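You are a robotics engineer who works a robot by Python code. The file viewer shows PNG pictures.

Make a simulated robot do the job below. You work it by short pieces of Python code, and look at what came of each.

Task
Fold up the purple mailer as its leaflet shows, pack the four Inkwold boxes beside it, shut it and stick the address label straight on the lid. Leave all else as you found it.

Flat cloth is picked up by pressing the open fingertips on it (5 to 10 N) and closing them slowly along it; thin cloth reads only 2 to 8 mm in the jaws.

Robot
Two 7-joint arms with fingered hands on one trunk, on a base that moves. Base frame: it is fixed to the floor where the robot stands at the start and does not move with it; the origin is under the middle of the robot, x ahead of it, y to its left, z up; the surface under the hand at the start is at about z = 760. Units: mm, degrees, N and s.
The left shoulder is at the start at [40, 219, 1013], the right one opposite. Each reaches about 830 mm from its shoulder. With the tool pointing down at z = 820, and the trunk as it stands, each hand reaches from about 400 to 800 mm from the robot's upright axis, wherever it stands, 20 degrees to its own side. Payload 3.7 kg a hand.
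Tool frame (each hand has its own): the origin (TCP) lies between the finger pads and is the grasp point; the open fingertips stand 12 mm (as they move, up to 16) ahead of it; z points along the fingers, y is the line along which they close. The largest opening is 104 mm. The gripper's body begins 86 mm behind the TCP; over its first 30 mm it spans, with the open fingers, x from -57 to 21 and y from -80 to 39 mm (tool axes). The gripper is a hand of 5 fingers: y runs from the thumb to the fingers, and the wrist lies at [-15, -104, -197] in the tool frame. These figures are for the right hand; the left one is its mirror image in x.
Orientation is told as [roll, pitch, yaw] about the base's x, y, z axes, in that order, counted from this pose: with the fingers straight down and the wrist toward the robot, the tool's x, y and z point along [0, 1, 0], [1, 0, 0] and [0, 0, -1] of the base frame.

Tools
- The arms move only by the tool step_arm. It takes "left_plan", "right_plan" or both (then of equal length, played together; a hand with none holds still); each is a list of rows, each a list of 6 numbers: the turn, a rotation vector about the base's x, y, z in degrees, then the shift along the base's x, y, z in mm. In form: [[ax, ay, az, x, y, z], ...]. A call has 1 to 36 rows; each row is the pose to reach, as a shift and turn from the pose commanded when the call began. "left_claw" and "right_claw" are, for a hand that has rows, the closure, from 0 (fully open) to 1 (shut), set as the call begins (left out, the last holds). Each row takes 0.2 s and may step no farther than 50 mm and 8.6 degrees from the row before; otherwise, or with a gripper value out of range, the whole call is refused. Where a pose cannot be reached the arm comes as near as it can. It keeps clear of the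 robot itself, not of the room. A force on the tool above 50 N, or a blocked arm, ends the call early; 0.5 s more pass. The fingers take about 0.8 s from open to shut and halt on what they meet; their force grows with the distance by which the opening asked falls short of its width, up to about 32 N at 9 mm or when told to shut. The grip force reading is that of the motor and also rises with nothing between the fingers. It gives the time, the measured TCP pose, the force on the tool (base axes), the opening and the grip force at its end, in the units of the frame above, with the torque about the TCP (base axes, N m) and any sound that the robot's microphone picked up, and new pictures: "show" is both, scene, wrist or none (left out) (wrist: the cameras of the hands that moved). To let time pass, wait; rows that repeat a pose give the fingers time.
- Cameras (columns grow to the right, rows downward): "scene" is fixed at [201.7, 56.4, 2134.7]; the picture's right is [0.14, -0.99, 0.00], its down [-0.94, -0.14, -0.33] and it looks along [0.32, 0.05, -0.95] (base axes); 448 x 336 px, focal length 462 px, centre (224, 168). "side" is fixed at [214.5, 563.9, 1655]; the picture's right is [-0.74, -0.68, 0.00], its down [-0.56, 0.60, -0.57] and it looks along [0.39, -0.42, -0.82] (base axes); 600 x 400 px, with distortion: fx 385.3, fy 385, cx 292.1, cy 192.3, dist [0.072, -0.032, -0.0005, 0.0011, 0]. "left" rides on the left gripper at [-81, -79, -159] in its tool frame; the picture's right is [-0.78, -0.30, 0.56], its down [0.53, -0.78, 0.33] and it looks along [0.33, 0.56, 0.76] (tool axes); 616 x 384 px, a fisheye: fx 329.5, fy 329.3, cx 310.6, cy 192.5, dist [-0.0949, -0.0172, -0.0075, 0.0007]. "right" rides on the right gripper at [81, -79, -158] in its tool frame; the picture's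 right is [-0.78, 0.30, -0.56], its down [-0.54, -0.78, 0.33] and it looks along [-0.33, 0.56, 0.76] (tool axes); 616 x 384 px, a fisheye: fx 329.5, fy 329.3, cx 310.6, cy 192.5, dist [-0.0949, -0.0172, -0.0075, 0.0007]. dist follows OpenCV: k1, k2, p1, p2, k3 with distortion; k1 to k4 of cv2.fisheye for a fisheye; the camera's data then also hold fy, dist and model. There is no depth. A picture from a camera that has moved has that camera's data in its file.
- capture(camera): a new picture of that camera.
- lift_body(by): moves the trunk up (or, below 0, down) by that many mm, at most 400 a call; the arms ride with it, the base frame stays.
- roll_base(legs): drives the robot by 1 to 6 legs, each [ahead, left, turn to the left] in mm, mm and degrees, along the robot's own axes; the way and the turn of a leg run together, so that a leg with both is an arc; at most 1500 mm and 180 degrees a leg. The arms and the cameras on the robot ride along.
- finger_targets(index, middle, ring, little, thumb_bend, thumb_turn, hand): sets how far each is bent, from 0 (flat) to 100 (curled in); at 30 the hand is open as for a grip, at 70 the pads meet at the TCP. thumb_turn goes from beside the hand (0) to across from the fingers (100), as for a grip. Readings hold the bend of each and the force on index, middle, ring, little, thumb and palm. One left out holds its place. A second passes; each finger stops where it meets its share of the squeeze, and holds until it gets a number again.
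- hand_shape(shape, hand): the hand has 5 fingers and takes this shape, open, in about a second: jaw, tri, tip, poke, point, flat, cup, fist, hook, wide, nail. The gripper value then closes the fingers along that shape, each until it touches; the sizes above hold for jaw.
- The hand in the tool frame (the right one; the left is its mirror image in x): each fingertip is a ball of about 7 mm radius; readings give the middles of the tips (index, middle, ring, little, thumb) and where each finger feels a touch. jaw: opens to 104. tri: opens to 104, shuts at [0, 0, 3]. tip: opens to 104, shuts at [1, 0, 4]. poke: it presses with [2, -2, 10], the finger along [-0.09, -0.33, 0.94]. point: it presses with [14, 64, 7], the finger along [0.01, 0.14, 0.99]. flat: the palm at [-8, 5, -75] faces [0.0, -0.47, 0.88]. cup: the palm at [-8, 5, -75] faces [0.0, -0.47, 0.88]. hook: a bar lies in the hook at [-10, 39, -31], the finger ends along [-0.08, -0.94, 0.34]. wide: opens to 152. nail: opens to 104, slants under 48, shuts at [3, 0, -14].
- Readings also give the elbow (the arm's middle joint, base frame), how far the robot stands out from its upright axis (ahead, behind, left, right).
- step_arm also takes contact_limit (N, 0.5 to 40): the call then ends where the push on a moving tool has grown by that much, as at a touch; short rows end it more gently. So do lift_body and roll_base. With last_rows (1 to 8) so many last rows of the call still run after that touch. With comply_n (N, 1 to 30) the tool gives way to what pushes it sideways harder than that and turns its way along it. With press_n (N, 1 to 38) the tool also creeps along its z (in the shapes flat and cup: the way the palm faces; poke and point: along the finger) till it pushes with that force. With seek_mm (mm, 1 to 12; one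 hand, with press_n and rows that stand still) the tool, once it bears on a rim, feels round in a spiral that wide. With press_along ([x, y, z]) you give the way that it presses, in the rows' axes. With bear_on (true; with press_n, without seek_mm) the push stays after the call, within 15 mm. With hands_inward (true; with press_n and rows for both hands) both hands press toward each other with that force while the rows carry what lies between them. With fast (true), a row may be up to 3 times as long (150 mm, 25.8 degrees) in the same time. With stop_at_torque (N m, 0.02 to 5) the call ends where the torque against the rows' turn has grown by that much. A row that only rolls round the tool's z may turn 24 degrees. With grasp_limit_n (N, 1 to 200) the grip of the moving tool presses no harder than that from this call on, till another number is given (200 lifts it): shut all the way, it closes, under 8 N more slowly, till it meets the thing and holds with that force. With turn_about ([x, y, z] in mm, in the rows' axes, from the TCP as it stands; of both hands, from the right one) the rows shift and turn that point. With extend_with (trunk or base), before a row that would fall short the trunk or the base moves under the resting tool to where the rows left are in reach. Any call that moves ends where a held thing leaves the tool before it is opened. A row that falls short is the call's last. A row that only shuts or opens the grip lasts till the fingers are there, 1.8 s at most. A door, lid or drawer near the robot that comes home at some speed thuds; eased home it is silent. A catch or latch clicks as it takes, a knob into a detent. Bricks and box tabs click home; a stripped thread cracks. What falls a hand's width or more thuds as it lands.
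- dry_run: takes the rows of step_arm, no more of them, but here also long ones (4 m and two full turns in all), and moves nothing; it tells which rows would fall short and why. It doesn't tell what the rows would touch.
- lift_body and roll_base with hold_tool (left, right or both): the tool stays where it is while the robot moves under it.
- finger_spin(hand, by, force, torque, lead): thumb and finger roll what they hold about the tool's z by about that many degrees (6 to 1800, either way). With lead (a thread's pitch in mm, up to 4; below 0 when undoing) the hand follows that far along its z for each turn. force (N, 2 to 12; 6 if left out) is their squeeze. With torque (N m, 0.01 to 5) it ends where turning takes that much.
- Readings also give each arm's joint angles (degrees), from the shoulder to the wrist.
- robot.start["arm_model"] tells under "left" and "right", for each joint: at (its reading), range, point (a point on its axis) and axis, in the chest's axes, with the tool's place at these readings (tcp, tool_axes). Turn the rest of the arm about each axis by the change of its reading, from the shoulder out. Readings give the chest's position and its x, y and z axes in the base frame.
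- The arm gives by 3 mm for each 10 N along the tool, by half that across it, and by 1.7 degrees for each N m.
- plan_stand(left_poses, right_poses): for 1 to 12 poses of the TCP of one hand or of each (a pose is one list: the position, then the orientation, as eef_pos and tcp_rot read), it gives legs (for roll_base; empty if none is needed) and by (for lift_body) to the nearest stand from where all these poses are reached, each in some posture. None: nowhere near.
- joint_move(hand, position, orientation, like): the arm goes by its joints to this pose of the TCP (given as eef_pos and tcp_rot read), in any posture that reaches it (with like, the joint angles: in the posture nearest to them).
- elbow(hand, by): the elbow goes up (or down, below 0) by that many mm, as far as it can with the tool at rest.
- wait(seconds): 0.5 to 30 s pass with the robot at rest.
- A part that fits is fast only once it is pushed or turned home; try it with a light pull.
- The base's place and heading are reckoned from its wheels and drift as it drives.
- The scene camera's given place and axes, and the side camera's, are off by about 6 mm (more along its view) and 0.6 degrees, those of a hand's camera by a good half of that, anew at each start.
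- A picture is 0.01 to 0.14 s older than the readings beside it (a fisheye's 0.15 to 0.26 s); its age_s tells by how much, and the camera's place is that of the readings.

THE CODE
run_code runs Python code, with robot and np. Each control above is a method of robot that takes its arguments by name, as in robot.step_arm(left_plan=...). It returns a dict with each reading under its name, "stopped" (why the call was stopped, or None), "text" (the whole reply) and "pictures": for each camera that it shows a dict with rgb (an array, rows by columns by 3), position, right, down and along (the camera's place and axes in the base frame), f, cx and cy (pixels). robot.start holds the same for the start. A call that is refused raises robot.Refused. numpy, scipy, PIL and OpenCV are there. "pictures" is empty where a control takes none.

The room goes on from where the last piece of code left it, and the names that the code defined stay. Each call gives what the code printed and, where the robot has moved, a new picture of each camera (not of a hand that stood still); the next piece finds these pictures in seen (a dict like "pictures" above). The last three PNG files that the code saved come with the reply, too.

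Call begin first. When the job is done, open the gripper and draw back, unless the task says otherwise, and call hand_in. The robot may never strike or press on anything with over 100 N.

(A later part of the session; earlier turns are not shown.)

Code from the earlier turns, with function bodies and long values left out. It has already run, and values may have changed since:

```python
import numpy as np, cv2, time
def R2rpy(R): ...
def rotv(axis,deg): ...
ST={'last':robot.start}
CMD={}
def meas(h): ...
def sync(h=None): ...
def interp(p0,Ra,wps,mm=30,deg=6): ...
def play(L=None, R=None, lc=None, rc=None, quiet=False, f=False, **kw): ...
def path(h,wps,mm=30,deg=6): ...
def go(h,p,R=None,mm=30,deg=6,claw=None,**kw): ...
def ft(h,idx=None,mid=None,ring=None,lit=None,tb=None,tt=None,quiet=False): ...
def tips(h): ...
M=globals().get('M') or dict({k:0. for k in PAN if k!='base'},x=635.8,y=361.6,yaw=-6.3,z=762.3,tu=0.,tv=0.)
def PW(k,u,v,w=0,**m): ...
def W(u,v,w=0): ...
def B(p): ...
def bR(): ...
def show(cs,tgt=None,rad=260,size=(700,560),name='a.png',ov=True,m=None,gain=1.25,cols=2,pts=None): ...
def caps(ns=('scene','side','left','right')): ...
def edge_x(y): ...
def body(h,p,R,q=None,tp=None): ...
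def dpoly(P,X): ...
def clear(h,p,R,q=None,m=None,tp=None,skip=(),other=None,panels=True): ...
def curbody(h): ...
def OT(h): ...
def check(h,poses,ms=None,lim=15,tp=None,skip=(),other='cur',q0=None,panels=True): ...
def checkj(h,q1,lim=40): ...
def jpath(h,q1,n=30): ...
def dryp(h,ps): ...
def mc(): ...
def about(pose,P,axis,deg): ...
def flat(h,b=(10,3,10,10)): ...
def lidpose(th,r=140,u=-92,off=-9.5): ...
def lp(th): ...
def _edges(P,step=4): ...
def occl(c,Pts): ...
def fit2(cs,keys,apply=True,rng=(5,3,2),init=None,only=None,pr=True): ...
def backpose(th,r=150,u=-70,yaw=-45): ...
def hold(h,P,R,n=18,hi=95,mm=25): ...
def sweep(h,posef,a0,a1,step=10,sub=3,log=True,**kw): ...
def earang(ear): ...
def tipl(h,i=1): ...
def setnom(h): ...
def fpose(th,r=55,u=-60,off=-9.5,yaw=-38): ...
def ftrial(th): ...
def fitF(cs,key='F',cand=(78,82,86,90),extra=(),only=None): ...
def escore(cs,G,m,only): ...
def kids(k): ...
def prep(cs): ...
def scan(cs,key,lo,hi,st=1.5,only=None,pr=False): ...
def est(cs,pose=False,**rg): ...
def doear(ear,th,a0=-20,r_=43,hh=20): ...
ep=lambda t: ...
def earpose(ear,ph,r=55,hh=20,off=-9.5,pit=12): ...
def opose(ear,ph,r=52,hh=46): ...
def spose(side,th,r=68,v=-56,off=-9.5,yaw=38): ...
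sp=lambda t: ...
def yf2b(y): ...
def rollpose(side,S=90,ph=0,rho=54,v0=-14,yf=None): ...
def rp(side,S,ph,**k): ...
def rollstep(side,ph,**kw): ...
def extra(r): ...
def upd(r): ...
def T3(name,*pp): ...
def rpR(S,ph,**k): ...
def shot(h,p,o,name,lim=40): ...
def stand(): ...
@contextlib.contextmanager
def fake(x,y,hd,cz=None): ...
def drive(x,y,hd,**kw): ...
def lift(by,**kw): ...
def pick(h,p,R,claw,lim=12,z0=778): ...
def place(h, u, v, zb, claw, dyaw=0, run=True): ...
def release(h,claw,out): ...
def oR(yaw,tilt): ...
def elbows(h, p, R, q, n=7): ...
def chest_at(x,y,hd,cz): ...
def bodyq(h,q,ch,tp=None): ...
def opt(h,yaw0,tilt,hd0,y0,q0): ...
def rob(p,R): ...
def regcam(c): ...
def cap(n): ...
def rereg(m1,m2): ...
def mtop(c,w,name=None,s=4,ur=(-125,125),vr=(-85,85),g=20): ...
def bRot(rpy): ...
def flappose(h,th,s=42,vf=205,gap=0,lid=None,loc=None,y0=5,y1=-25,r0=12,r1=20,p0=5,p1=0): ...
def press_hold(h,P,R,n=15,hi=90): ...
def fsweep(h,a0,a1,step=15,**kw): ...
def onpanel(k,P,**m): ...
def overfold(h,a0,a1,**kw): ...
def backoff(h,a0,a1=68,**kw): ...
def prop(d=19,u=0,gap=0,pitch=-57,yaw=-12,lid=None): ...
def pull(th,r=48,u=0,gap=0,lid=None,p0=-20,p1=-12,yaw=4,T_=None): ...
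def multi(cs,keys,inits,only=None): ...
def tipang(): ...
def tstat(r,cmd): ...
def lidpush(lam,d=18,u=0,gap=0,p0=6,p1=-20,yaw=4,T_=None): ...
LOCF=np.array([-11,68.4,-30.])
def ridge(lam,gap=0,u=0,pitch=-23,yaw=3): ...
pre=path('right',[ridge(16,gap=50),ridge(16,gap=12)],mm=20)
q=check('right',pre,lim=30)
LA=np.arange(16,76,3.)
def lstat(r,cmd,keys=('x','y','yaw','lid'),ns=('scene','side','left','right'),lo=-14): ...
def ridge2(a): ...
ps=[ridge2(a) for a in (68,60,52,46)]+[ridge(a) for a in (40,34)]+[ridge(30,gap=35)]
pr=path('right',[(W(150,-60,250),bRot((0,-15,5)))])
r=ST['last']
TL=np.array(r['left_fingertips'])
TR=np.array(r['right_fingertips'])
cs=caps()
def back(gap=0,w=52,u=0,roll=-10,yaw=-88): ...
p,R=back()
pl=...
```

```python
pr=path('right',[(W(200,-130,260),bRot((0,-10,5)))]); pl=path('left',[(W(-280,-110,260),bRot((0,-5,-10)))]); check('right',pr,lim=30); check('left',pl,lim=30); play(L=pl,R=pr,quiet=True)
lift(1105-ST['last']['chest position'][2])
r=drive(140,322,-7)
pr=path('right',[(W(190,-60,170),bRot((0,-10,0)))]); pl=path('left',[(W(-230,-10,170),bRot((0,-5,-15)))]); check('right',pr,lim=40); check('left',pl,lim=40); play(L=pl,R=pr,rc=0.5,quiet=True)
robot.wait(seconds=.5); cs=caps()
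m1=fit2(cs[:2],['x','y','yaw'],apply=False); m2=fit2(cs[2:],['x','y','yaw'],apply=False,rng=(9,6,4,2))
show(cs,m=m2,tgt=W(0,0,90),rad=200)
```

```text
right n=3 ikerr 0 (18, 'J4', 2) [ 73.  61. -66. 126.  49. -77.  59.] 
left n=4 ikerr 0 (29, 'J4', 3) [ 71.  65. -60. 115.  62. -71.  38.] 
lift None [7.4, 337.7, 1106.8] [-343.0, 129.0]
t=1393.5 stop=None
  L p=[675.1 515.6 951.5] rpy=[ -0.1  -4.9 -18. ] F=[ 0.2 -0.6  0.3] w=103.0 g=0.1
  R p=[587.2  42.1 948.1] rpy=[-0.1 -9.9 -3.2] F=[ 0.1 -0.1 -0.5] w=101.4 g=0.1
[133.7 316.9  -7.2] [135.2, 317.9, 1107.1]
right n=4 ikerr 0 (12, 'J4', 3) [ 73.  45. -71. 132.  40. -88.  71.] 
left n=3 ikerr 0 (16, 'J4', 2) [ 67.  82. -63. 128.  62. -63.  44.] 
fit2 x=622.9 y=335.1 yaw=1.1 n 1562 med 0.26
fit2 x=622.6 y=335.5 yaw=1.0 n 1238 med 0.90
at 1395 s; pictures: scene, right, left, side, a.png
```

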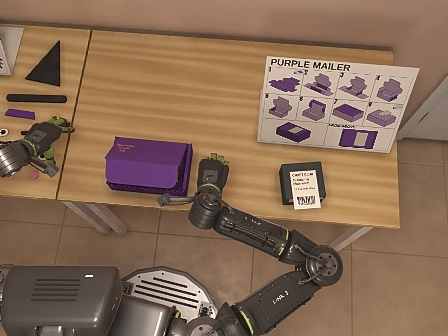

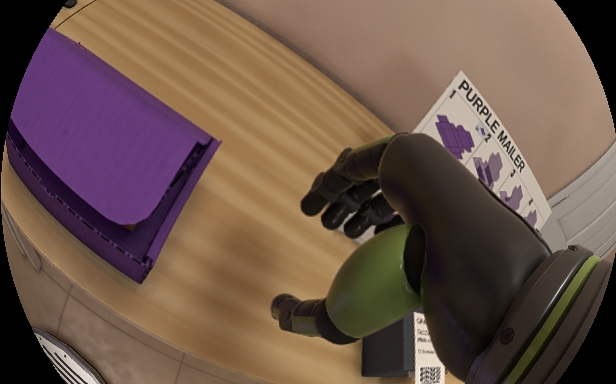

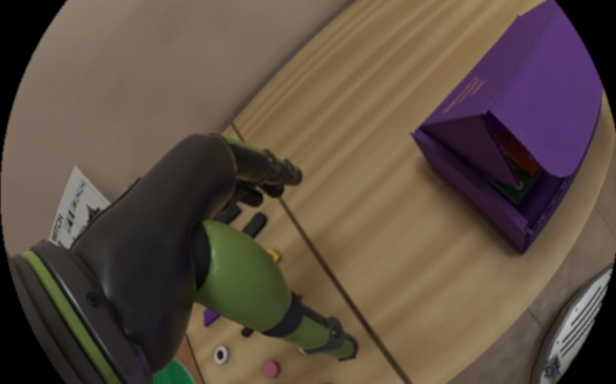

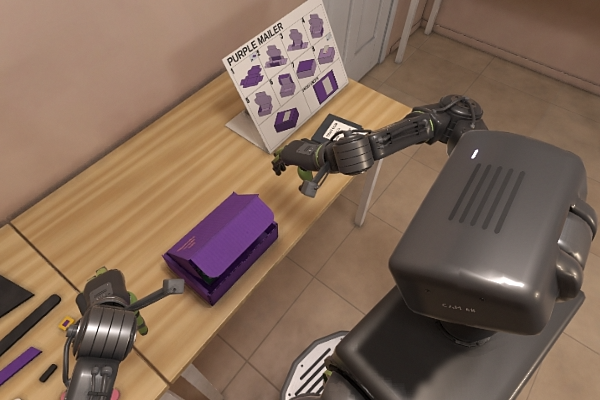

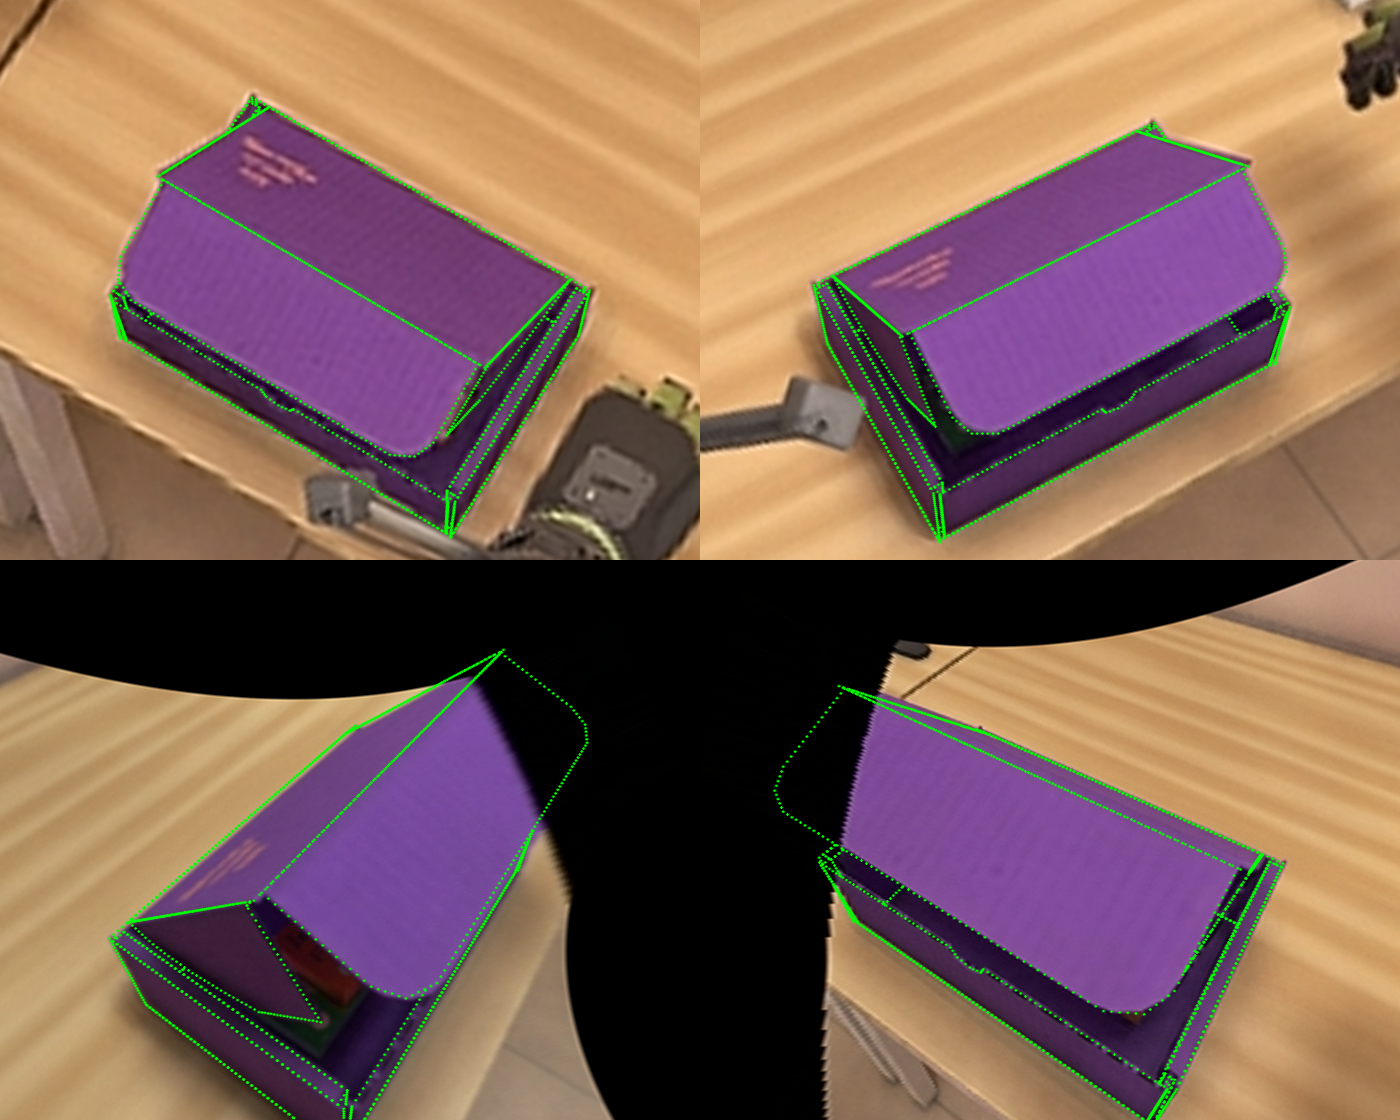

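```python
M.update(x=622.8,y=335.3,yaw=1.0,lid=47.5,tuck=66.)
TR=np.array(ST['last']['right_fingertips']); print(TR,ST['last']['right_gripper_width'])
BK=dict(u=-8,w=55)
R=back(**BK)[1]
pl=path('left',[(back(gap=25,**BK)[0]+[0,130,120],bRot((0,0,-60))),(back(gap=25,**BK)[0]+[0,0,60],R),back(gap=22,**BK)],mm=25); q=check('left',pl,lim=30)
def strad(lam,th,r=36,u=0,gap=0,yaw=0,T_=None,lift_=0):
    # thumb on the tuck at r, fingers on the lid where the present opening puts them
    T_=TR if T_ is None else T_; m=dict(lid=lam,tuck=th); f=T_[:2].mean(0); t=T_[4]; L=np.hypot(*(f-t)[1:])
    Pt=PW('tuck',u,292+r,-3-7-gap,**m)
    ds=np.arange(0,80,.25); Pf=[PW('lid',u,292-d,-3-7-lift_,**m) for d in ds]; i=int(np.argmin([abs(np.linalg.norm(x-Pt)-L) for x in Pf]))
    e=(Pf[i]-Pt)@bR(); pitch=-np.degrees(np.arctan2(e[2],e[1]))-np.degrees(np.arctan2((f-t)[2],(f-t)[1]))
    R=bRot((0,pitch,yaw)); ST['sd']=(ds[i],pitch)
    return Pt-R@t,R
for lam,th in ((47,66),(55,66),(55,85),(55,107),(64,107),(72,107)):
    p,R=strad(lam,th); print(lam,th,np.round(ST['sd']),np.round([B(p+R@t) for t in TR[[1,4]]]).tolist(),{k:'%.0f%s'%v for k,v in clear('right',p,R,None,dict(lid=lam,tuck=th),skip=[('lid','tip'),('tuck','tip')]).items() if v[0]<12})
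ob=body('left',*back(**BK),q)
seq=[(47,66),(55,66),(55,85),(55,107),(64,107),(72,107)]
pr=path('right',[(W(100,-60,230),bRot((0,-5,0))),strad(47,66,gap=30,lift_=30)]+[strad(*s) for s in seq]); check('right',pr,lim=30,other=ob,panels=False)
```

```text
[[  5.9  29.7   4.5]
 [-11.7  32.5   4.6]
 [-26.6  34.5  -0.2]
 [-42.2  35.6 -11.8]
 [ -0.2 -30.1   3.3]] 47.8
left n=17 ikerr 0 (21, 'J4', 0) [ 72.  16. -63.  39. 100. -80. -61.] B:23(tip0@16) lid:23(th@16)
47 66 [24.  3.] [[11.0, -4.0, 163.0], [-0.0, -66.0, 168.0]] {'lid': '10f0', 'tuck': '11th'}
55 66 [24. -5.] [[12.0, -16.0, 151.0], [0.0, -78.0, 148.0]] {'lid': '10f0', 'tuck': '11th'}
55 85 [ 28. -12.] [[12.0, -12.0, 148.0], [0.0, -73.0, 136.0]] {'lid': '9f0', 'tuck': '11th'}
55 107 [ 40. -16.] [[11.0, -3.0, 142.0], [-0.0, -63.0, 126.0]] {'lid': '9f0', 'tuck': '9th'}
64 107 [ 40. -25.] [[11.0, -13.0, 129.0], [-0.0, -70.0, 104.0]] {'lid': '9f0', 'tuck': '9th'}
72 107 [ 40. -33.] [[11.0, -20.0, 116.0], [0.0, -73.0, 83.0]] {'F': '9tip4', 'lid': '9f0', 'tuck': '9th'}
right n=19 ikerr 0 (11, 'J6', 6) [  72.    8. -103.  118.   -2. -102.   99.]
at 1395 s; pictures: none, as the robot has not moved
```

```python
r=play(L=pl,quiet=True); r=go('left',*back(gap=1.5,**BK),mm=6,f=True); print(np.round([B(x) for x in tips('left')]))
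pr=path('right',[(W(100,-60,230),bRot((0,-5,0))),strad(47,66,gap=35,lift_=35),strad(47,66,gap=8,lift_=8)],mm=20); r=play(R=pr,f=True)
robot.wait(seconds=.5); cs=caps(); show(cs,tgt=W(0,-20,100),rad=180,pts=np.vstack([tips('left'),tips('right')]))
```

```text
t=1400.5 stop=None
  L p=[713.2 343.4 819.8] rpy=[-10.2   0.3 -87. ] F=[0.  1.6 0.2] w=103.0 g=0.1
    ff=[0.1 0.  0.1 0.  0.  0.1] bend=[31. 30. 30. 30. 30. 97.] q=[ 70.7  22.3 -65.8  52.5 101.2 -77.3 -53.7]
  >> left joints allow a turn about the tool's z of: [20.0, -170.0]
[[ 51.  86.  55.]
 [ 52. 103.  51.]
 [ 53. 119.  53.]
 [ 48. 139.  68.]
 [-65.  88.  56.]]
t=1403.6 stop=None
  R p=[583.6 335.  943.4] rpy=[-0.2 -2.8  0.9] F=[-0.5 -1.  -0.2] w=51.2 g=0.1
    ff=[0.1 0.  0.  0.1 0.1 0. ] bend=[ 50.  50.  50.  50.  50. 100.] q=[ 86.8   8.5 -81.3 108.   49.2 -97.4  84.8]
  >> right joints allow a turn about the tool's z of: [110.0, -200.0]
at 1404 s; pictures: scene, right, left, side, a.png
```

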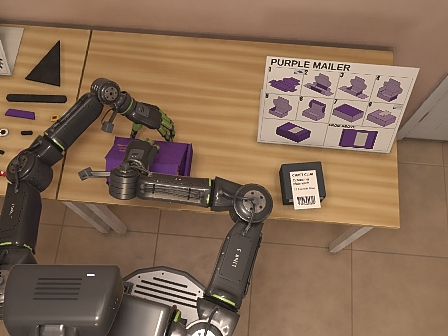

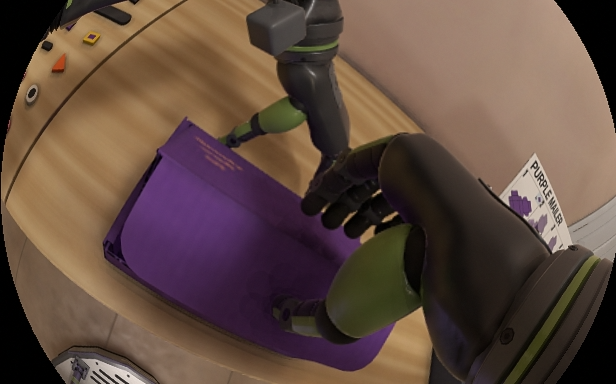

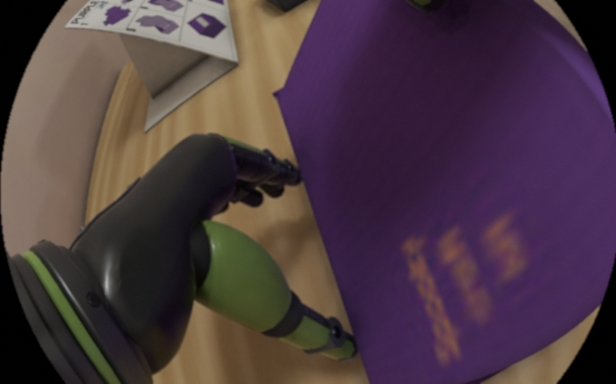

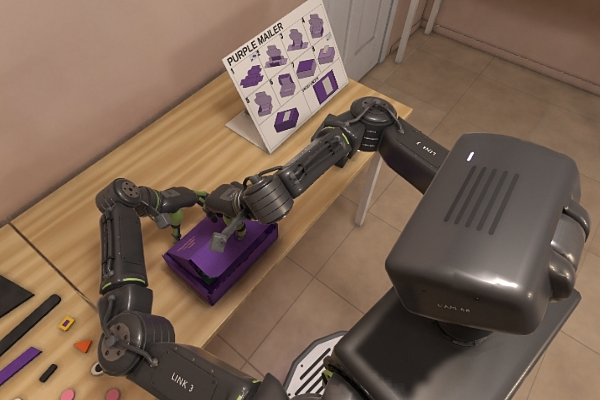

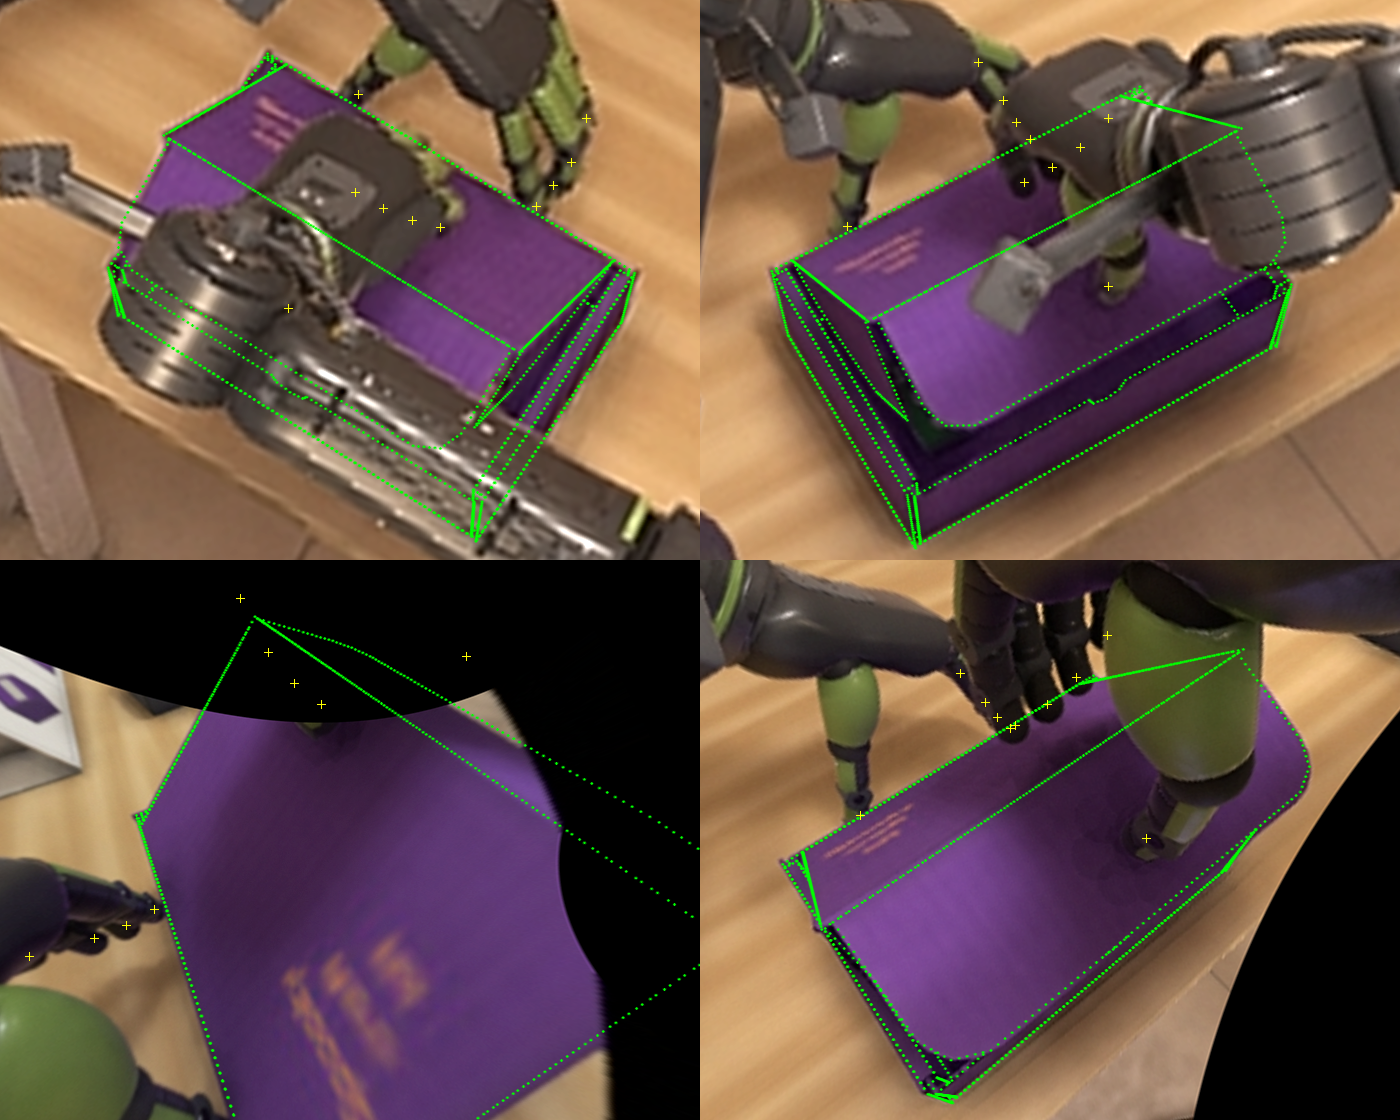

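```python
TR=np.array(ST['last']['right_fingertips'])
def cstat(r,lam,th):
    cs=caps(); use=[cs[0],cs[1],cs[3]]
    scan(cs,'lid',lam-8,lam+8,only=['lid','fL','fR']); scan(use,'tuck',th-16,th+6); fit2(use,['x','y','yaw','lid','tuck'],rng=(3,2),pr=False)
    T_=tips('right'); X=onpanel('lid',T_[:3]); i=X[:,2].argmax(); Y=onpanel('tuck',T_[4]); e=B(PW('tuck',0,357.5,-3))
    print('cmd',lam,th,{k:round(M[k],1) for k in ('x','yaw','lid','tuck')},'fing d=%.0f n=%.0f thumb r=%.0f n=%.0f'%(292-X[i,1],X[i,2],Y[1]-292,Y[2]),'edge v=%.0f w=%.0f'%(e[1],e[2]),'\n     FR',np.round(np.array(r['right_contact_force'])@bR(),1),r['right_finger forces'],'FL',np.round(np.array(r['left_contact_force'])@bR(),1),r['left_finger forces'])
    return cs
cur=(47,66)
def cgo(lam,th,n=4,**kw):
    global cur
    ps=[strad(cur[0]+(lam-cur[0])*s,cur[1]+(th-cur[1])*s,**kw) for s in np.linspace(0,1,n+1)[1:]]; cur=(lam,th)
    r=play(R=interp(*CMD['right'],ps,mm=6,deg=3),quiet=True); robot.wait(seconds=.5); return r,cstat(r,lam,th)
for s in ((51,72),(53,90),(54,104)):
    r,cs=cgo(*s)
    if r['stopped']: break
show([cs[1],cs[3]],tgt=W(-30,-50,90),rad=130,pts=tips('right'),gain=1.6)
```

```text
cmd 51 72 {'x': 622.9, 'yaw': 0.7, 'lid': 50.6, 'tuck': 63.9} fing d=32 n=-9 thumb r=38 n=-6 edge v=-96 w=142 
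     FR [-0.5  0.1  0. ] [0.0, 0.0, 0.1, 0.0, 0.9, 0.0] FL [ 0.3 -0.   0.4] [0.1, 0.1, 0.1, 0.0, 0.0, 0.0]
cmd 53 90 {'x': 626.0, 'yaw': 0.7, 'lid': 52.1, 'tuck': 36.0} fing d=35 n=-6 thumb r=35 n=24 edge v=-103 w=169 
     FR [ 0.9 -1.1  1. ] [0.0, 0.0, 0.1, 0.1, 2.2, 0.1] FL [0.3 0.8 0.6] [0.5, 0.0, 0.0, 0.0, 0.3, 0.0]
cmd 54 104 {'x': 627.6, 'yaw': 0.3, 'lid': 55.2, 'tuck': 92.7} fing d=44 n=-11 thumb r=35 n=-8 edge v=-81 w=103 
     FR [-0.  -4.1  1.9] [0.0, 0.0, 0.1, 0.0, 4.0, 0.0] FL [0.1 2.1 0.3] [1.5, 0.0, 0.0, 0.0, 0.9, 0.0]
at 1410 s; pictures: scene, right, side, a.png
```

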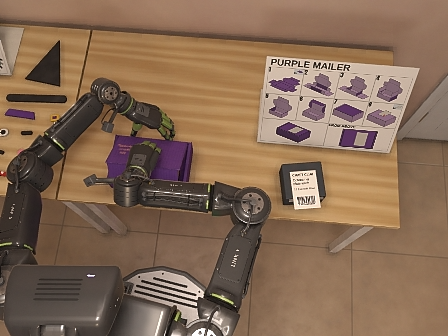

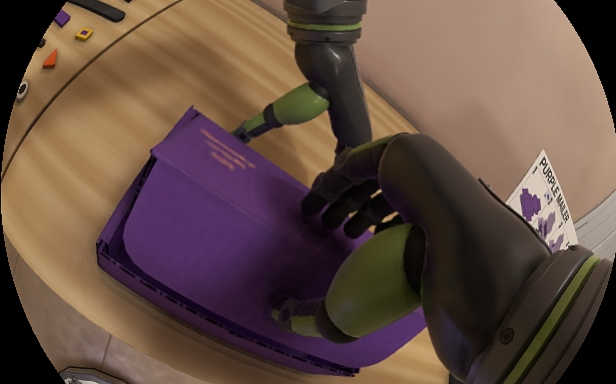

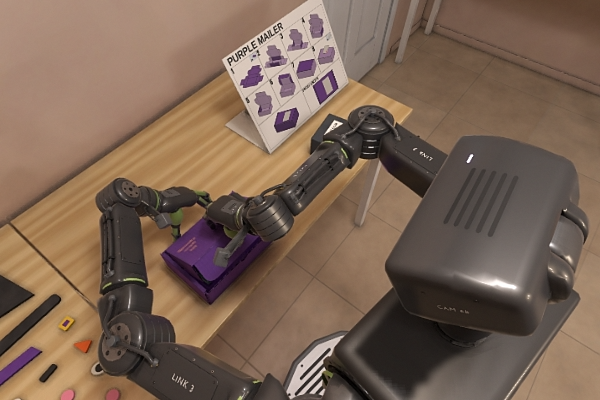

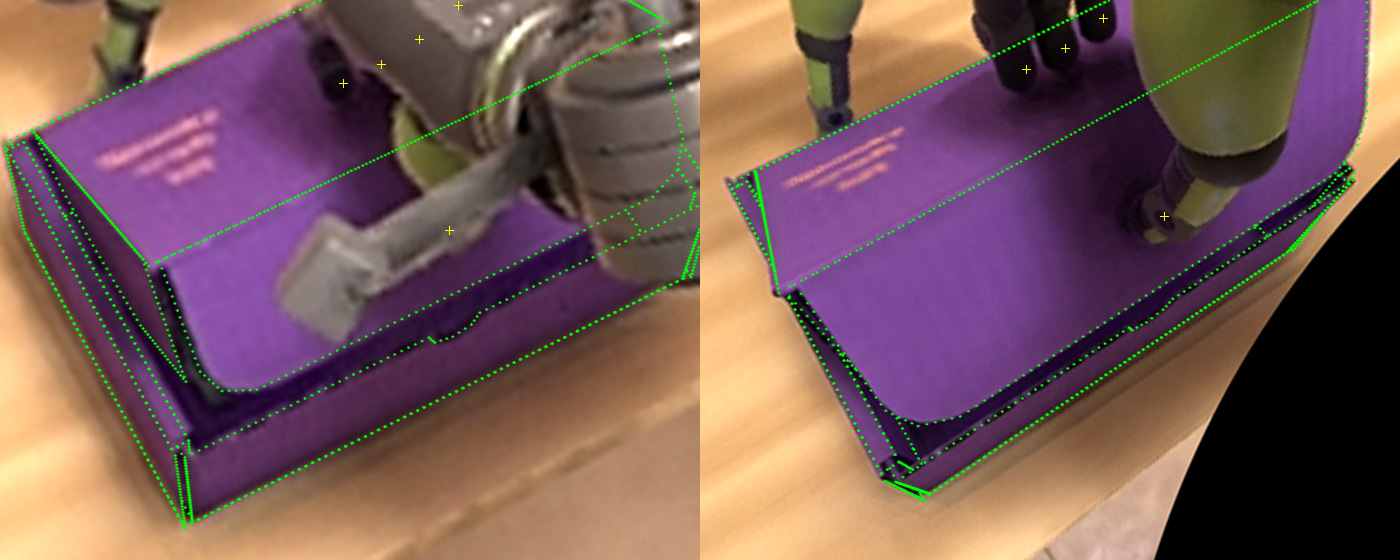

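```python
TR=np.array(ST['last']['right_fingertips']); cur=(55,93)
r,cs=cgo(55,105,gap=-2,lift_=-1)
TR=np.array(ST['last']['right_fingertips'])
r,cs=cgo(60,106,gap=-2,lift_=-1)
show([cs[1],cs[3]],tgt=W(-30,-50,90),rad=130,pts=tips('right'),gain=1.6)
show([cs[1],cs[3]],tgt=W(-70,-70,80),rad=70,ov=False,gain=2,name='b.png')
```

```text
cmd 55 105 {'x': 628.0, 'yaw': 0.1, 'lid': 55.0, 'tuck': 102.0} fing d=49 n=-9 thumb r=35 n=-7 edge v=-71 w=98 
     FR [ 1.7 -4.4  2.6] [0.1, 0.1, 0.0, 0.1, 4.8, 0.0] FL [-0.9  3.5 -0.7] [1.4, 0.1, 0.0, 0.0, 2.0, 0.0]
cmd 60 106 {'x': 627.3, 'yaw': 0.1, 'lid': 60.8, 'tuck': 101.4} fing d=50 n=-12 thumb r=33 n=-6 edge v=-74 w=84 
     FR [ 0.5 -3.2  2.1] [0.1, 0.0, 0.0, 0.0, 4.1, 0.0] FL [-1.   4.2 -1. ] [0.8, 0.1, 0.0, 0.0, 3.5, 0.0]
at 1417 s; pictures: scene, right, left, side, a.png, b.png
```

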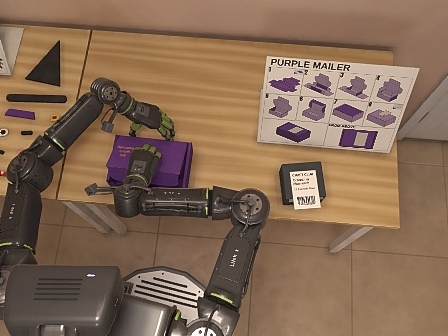

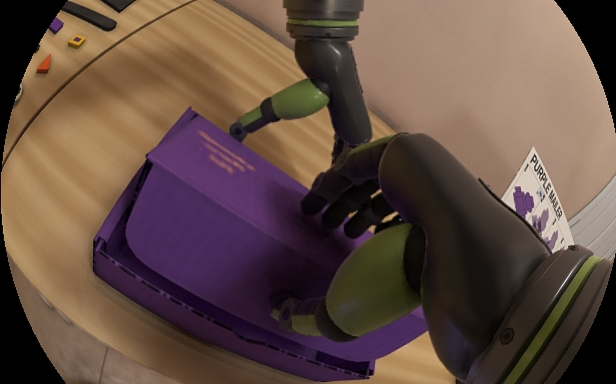

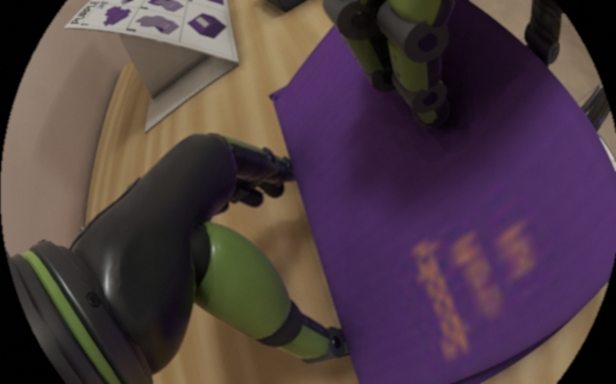

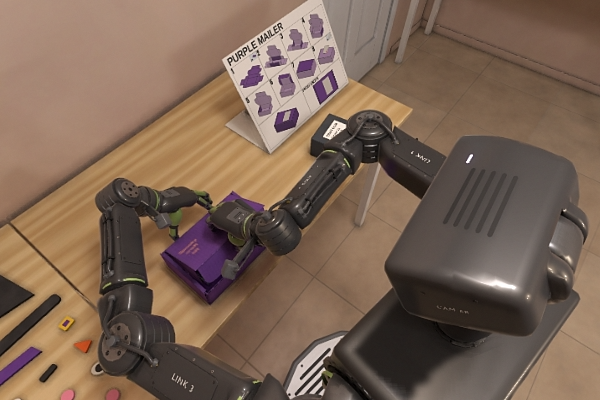

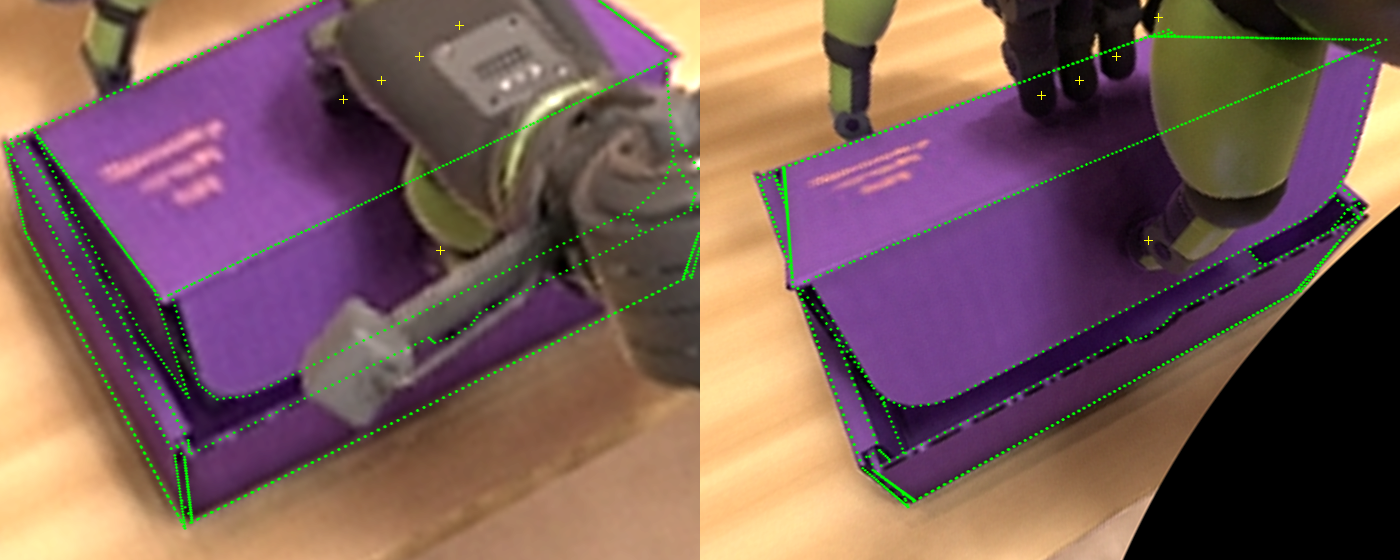

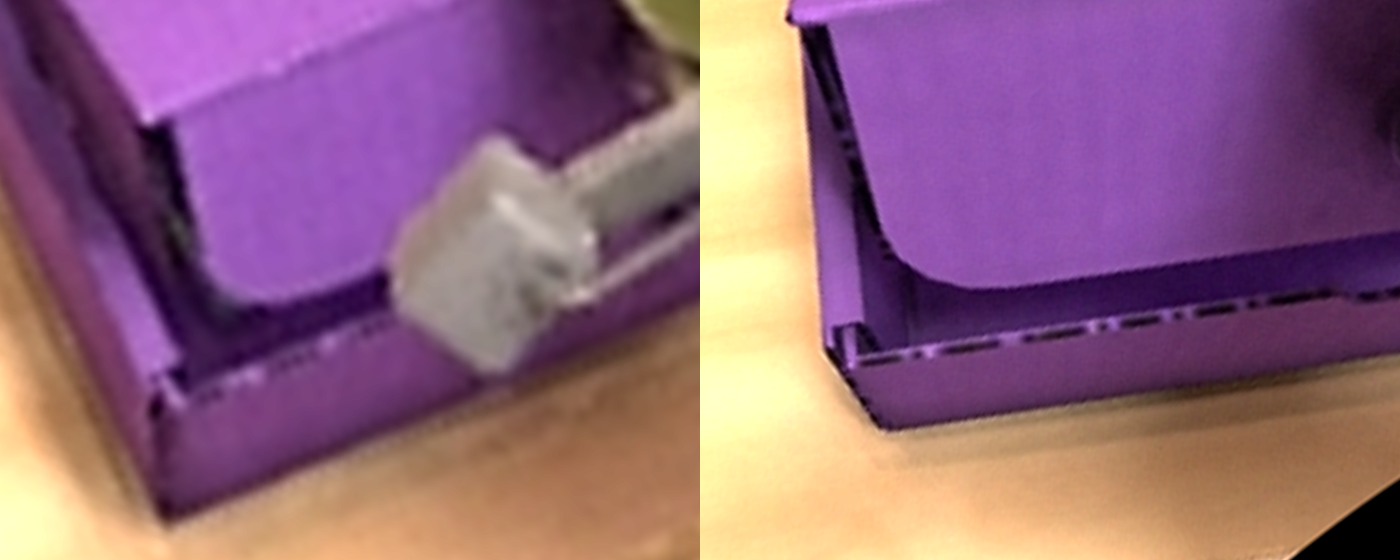

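```python
r,cs=cgo(60,109.5,n=2,gap=-2,lift_=-2)
r,cs=cgo(66,109.5,gap=-2,lift_=-2)
if abs(r['right_contact_force'][2])<5 and M['lid']>64:
    r,cs=cgo(72,108,gap=-2,lift_=-2)
show([cs[1],cs[3]],tgt=W(-30,-50,80),rad=130,pts=tips('right'),gain=1.6)
show([cs[1],cs[3]],tgt=W(-70,-70,75),rad=70,ov=False,gain=2,name='b.png')
```

```text
cmd 60 109.5 {'x': 628.3, 'yaw': -0.0, 'lid': 61.3, 'tuck': 103.7} fing d=51 n=-10 thumb r=32 n=-8 edge v=-72 w=81 
     FR [ 0.5 -4.   2.4] [0.0, 0.0, 0.1, 0.0, 3.4, 0.1] FL [-0.4  4.2 -0.6] [1.2, 0.0, 0.0, 0.0, 2.2, 0.0]
cmd 66 109.5 {'x': 628.8, 'yaw': 0.3, 'lid': 67.0, 'tuck': 99.4} fing d=52 n=-10 thumb r=35 n=-4 edge v=-77 w=68 
     FR [ 0.2 -4.2  0.8] [0.0, 0.1, 0.1, 0.0, 3.5, 0.1] FL [-0.8  3.2  0.6] [1.3, 0.1, 0.0, 0.0, 2.1, 0.0]
cmd 72 108 {'x': 627.5, 'yaw': 0.3, 'lid': 72.7, 'tuck': 104.4} fing d=53 n=-10 thumb r=33 n=-6 edge v=-70 w=52 
     FR [-0.3 -2.8  1.2] [0.0, 0.0, 0.1, 0.1, 3.1, 0.0] FL [-1.3  3.3  0.2] [1.4, 0.1, 0.0, 0.1, 2.0, 0.0]
at 1436 s; pictures: scene, right, side, a.png, b.png
```

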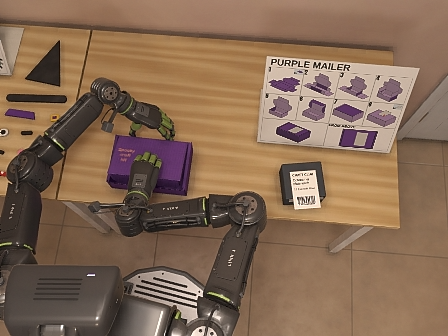

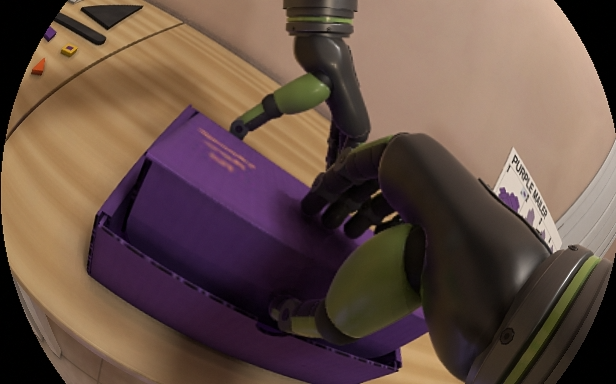

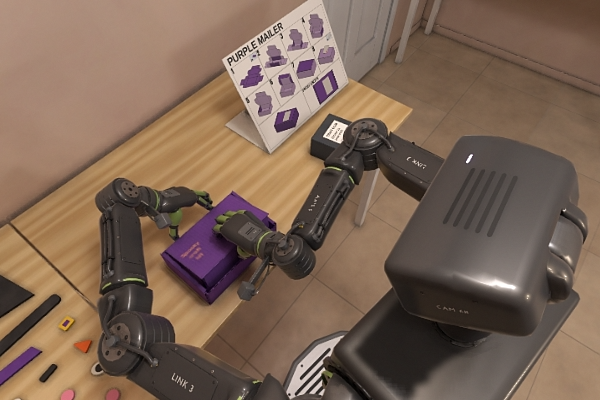

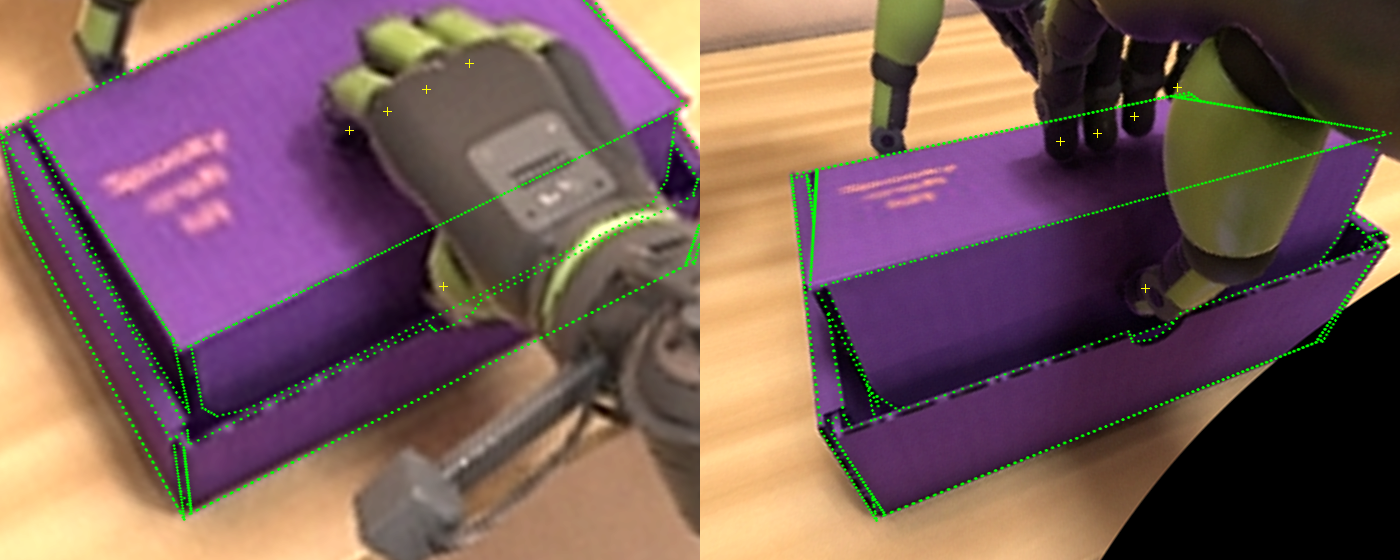

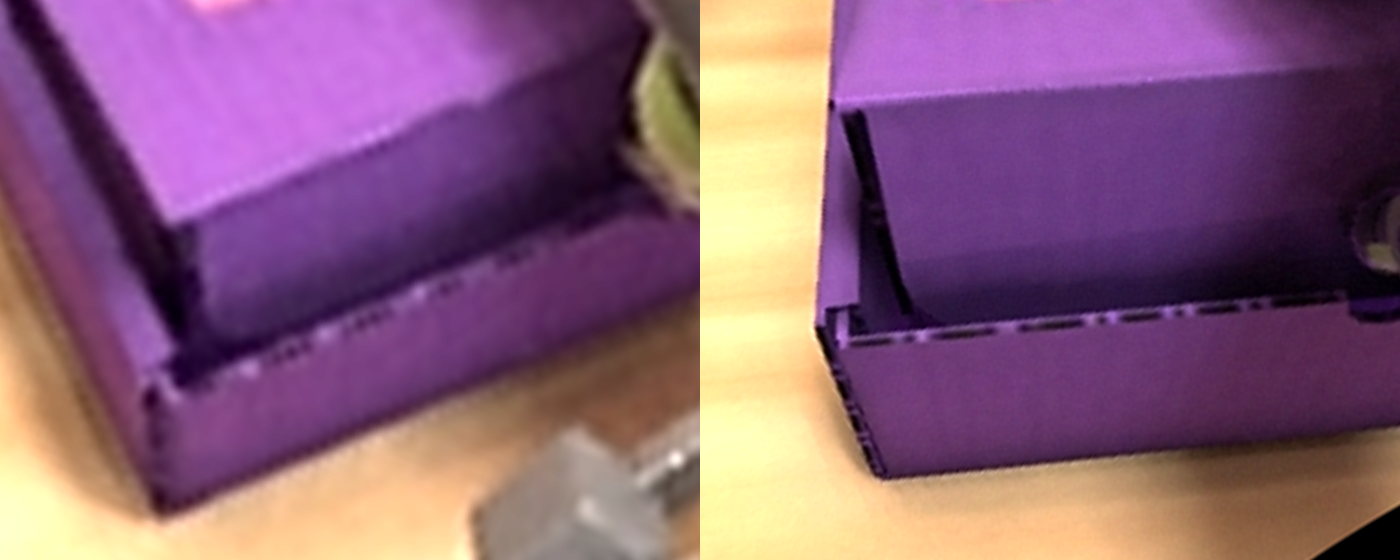

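```python
sync('right'); Pf=tips('right')[:2].mean(0); p,R=CMD['right']; ax=bR()[:,0]
def rot_about(p,R,P,ax,deg):
    Q=rotv(ax,deg); return P+Q@(p-P),Q@R
p1,R1=rot_about(p,R,Pf,ax,-8); print(R2rpy(R),R2rpy(R1),B(p1+R1@ST['last']['right_fingertips'][4]))
r=play(R=interp(p,R,[(p1,R1)],deg=2),f=True)
for i in range(2): ft('right',None,None,None,None,25,100,quiet=True)
r=ST['last']; print(r['right_bend'],r['right_finger forces'],np.round([B(x) for x in tips('right')]).tolist(),r['left_finger forces'])
cs=caps(); fit2([cs[0],cs[1],cs[3]],['x','y','yaw','lid','tuck','F'],rng=(4,3,2),init=dict(tuck=97,F=85))
show([cs[1],cs[3]],tgt=W(-30,-50,80),rad=130,pts=tips('right'),gain=1.6)
```

```text
[  0.2 -23.5   0.3] [  0.2 -15.5   0.3] [ -2.1 -73.8  93.1]
t=1439.7 stop=None
  R p=[586.3 337.2 868.8] rpy=[ -0.1 -15.9   0.4] F=[-2.4  0.9  1.8] w=52.8 g=0.1
    ff=[0.3 2.1 0.1 0.  2.3 0. ] bend=[ 50.  49.  50.  50.  49. 100.] q=[ 79.7   8.5 -96.  113.2  25.  -94.6  96.7]
  >> right joints allow a turn about the tool's z of: [80.0, -80.0]
[49.0, 49.0, 50.0, 50.0, 34.0, 97.0] [0.0, 0.0, 0.1, 0.0, 0.0, 0.0] [[-9.0, -7.0, 110.0], [8.0, -7.0, 110.0], [24.0, -8.0, 114.0], [39.0, -10.0, 126.0], [-3.0, -103.0, 88.0]] [0.0, 0.0, 0.1, 0.0, 0.0, 0.1]
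fit2 x=625.1 y=334.5 yaw=0.3 lid=70.5 tuck=93.7 F=86.2 n 1796 med 0.29
at 1443 s; pictures: scene, right, left, side, a.png
```

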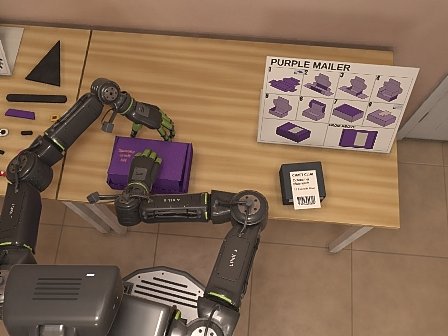

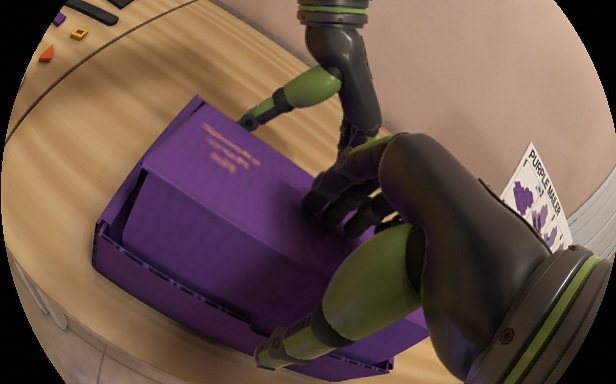

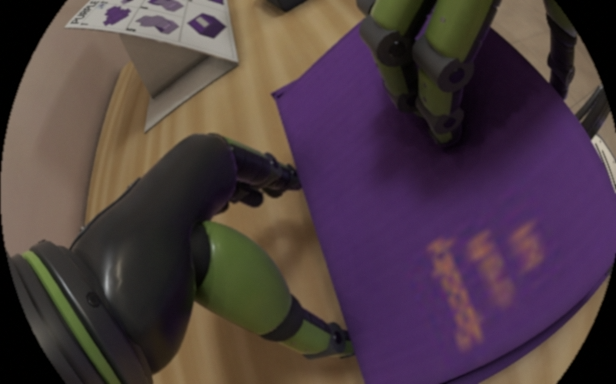

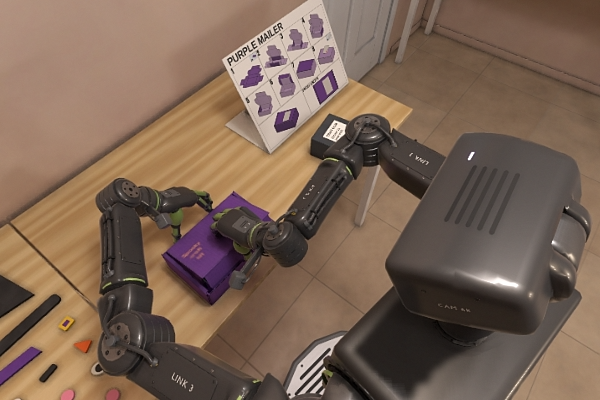

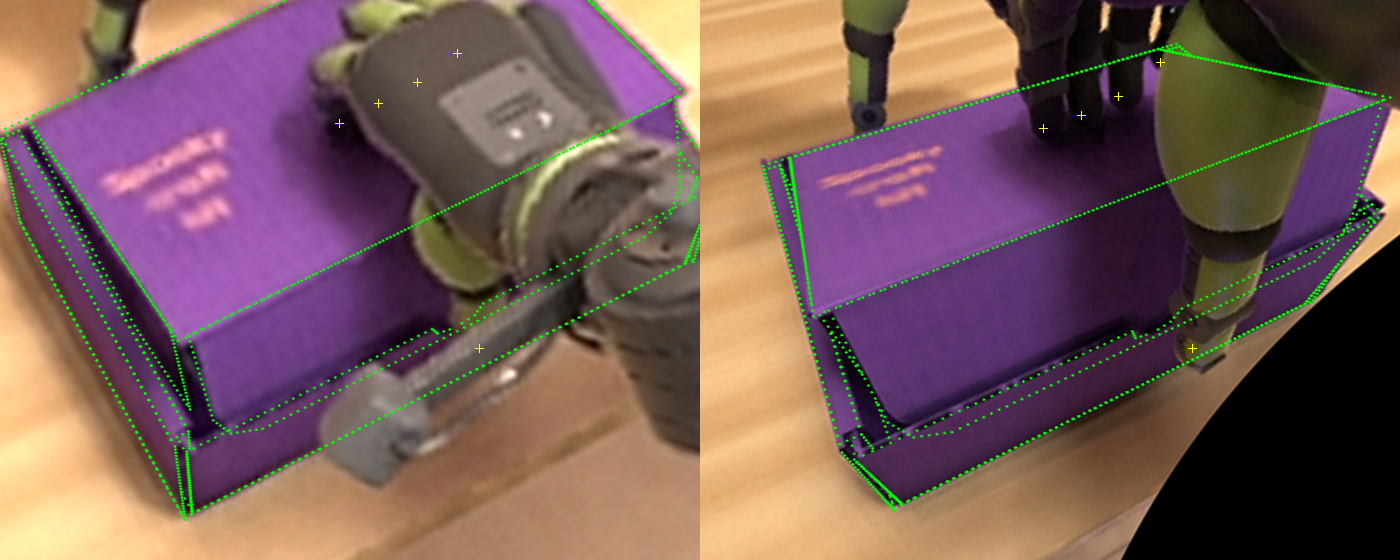

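```python
sync('right'); TR=np.array(ST['last']['right_fingertips']); M['tuck']=96.
def lpress(lam,d=28,gap=0,u=0,pitch=-10):
    R=bRot((0,pitch,0)); return PW('lid',u,292-d,-9-gap,lid=lam)-R@TR[:2].mean(0),R
p,R=CMD['right']
ps=interp(p,R,[(p+[0,0,8],R),lpress(71,gap=8),lpress(71)],mm=8); check('right',ps,lim=15); play(R=ps,quiet=True)
for a0,a1 in ((71,80),(80,87)):
    r=play(R=interp(*CMD['right'],[lpress(a) for a in np.linspace(a0,a1,4)[1:]],mm=4),contact_limit=8,f=True); print(np.round(B(tips('right')[1]),1))
    if r['stopped']: break
robot.wait(seconds=.5); cs=caps(); scan(cs,'lid',78,95,only=['lid']); fit2([cs[0],cs[1],cs[3]],['x','y','yaw','lid','F'],rng=(4,3,2),only=['base','F','SL','SR','tL','tR','lid','B'])
show([cs[1],cs[3]],tgt=W(-30,-50,70),rad=130,gain=1.6)
show([cs[1],cs[3]],tgt=W(-70,-70,65),rad=70,ov=False,gain=2,name='b.png')
```

```text
right n=6 ikerr 0 (17, 'J6', 4) [ 80.   9. -92. 116.  33. -98.  96.] lid:-1(tip0@5)
t=1445.8 stop=None
  R p=[553.  334.7 863.6] rpy=[  0.1 -10.    0.1] F=[0.3 0.1 1.7] w=82.2 g=0.7
    ff=[0.  1.9 0.  0.  0.  0.1] bend=[50. 49. 50. 50. 34. 97.] q=[ 78.4   9.  -94.1 116.8  30.4 -97.6  97.3]
  >> right joints allow a turn about the tool's z of: [80.0, -250.0]
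[  9.9 -37.1 103. ]
t=1447.3 stop=None
  R p=[549.  335.1 849.2] rpy=[  0.1 -10.    0.1] F=[ 0.  -0.5  1.3] w=82.2 g=0.1
    ff=[0.  1.4 0.  0.1 0.  0. ] bend=[50. 48. 50. 50. 34. 97.] q=[ 76.9   8.9 -95.5 116.6  28.5 -97.2  98.1]
  >> right joints allow a turn about the tool's z of: [80.0, -80.0]
[ 10.2 -41.6  88.8]
fit2 x=625.0 y=334.5 yaw=0.3 lid=88.0 F=86.4 n 1520 med 0.22
at 1448 s; pictures: scene, right, side, a.png, b.png
```

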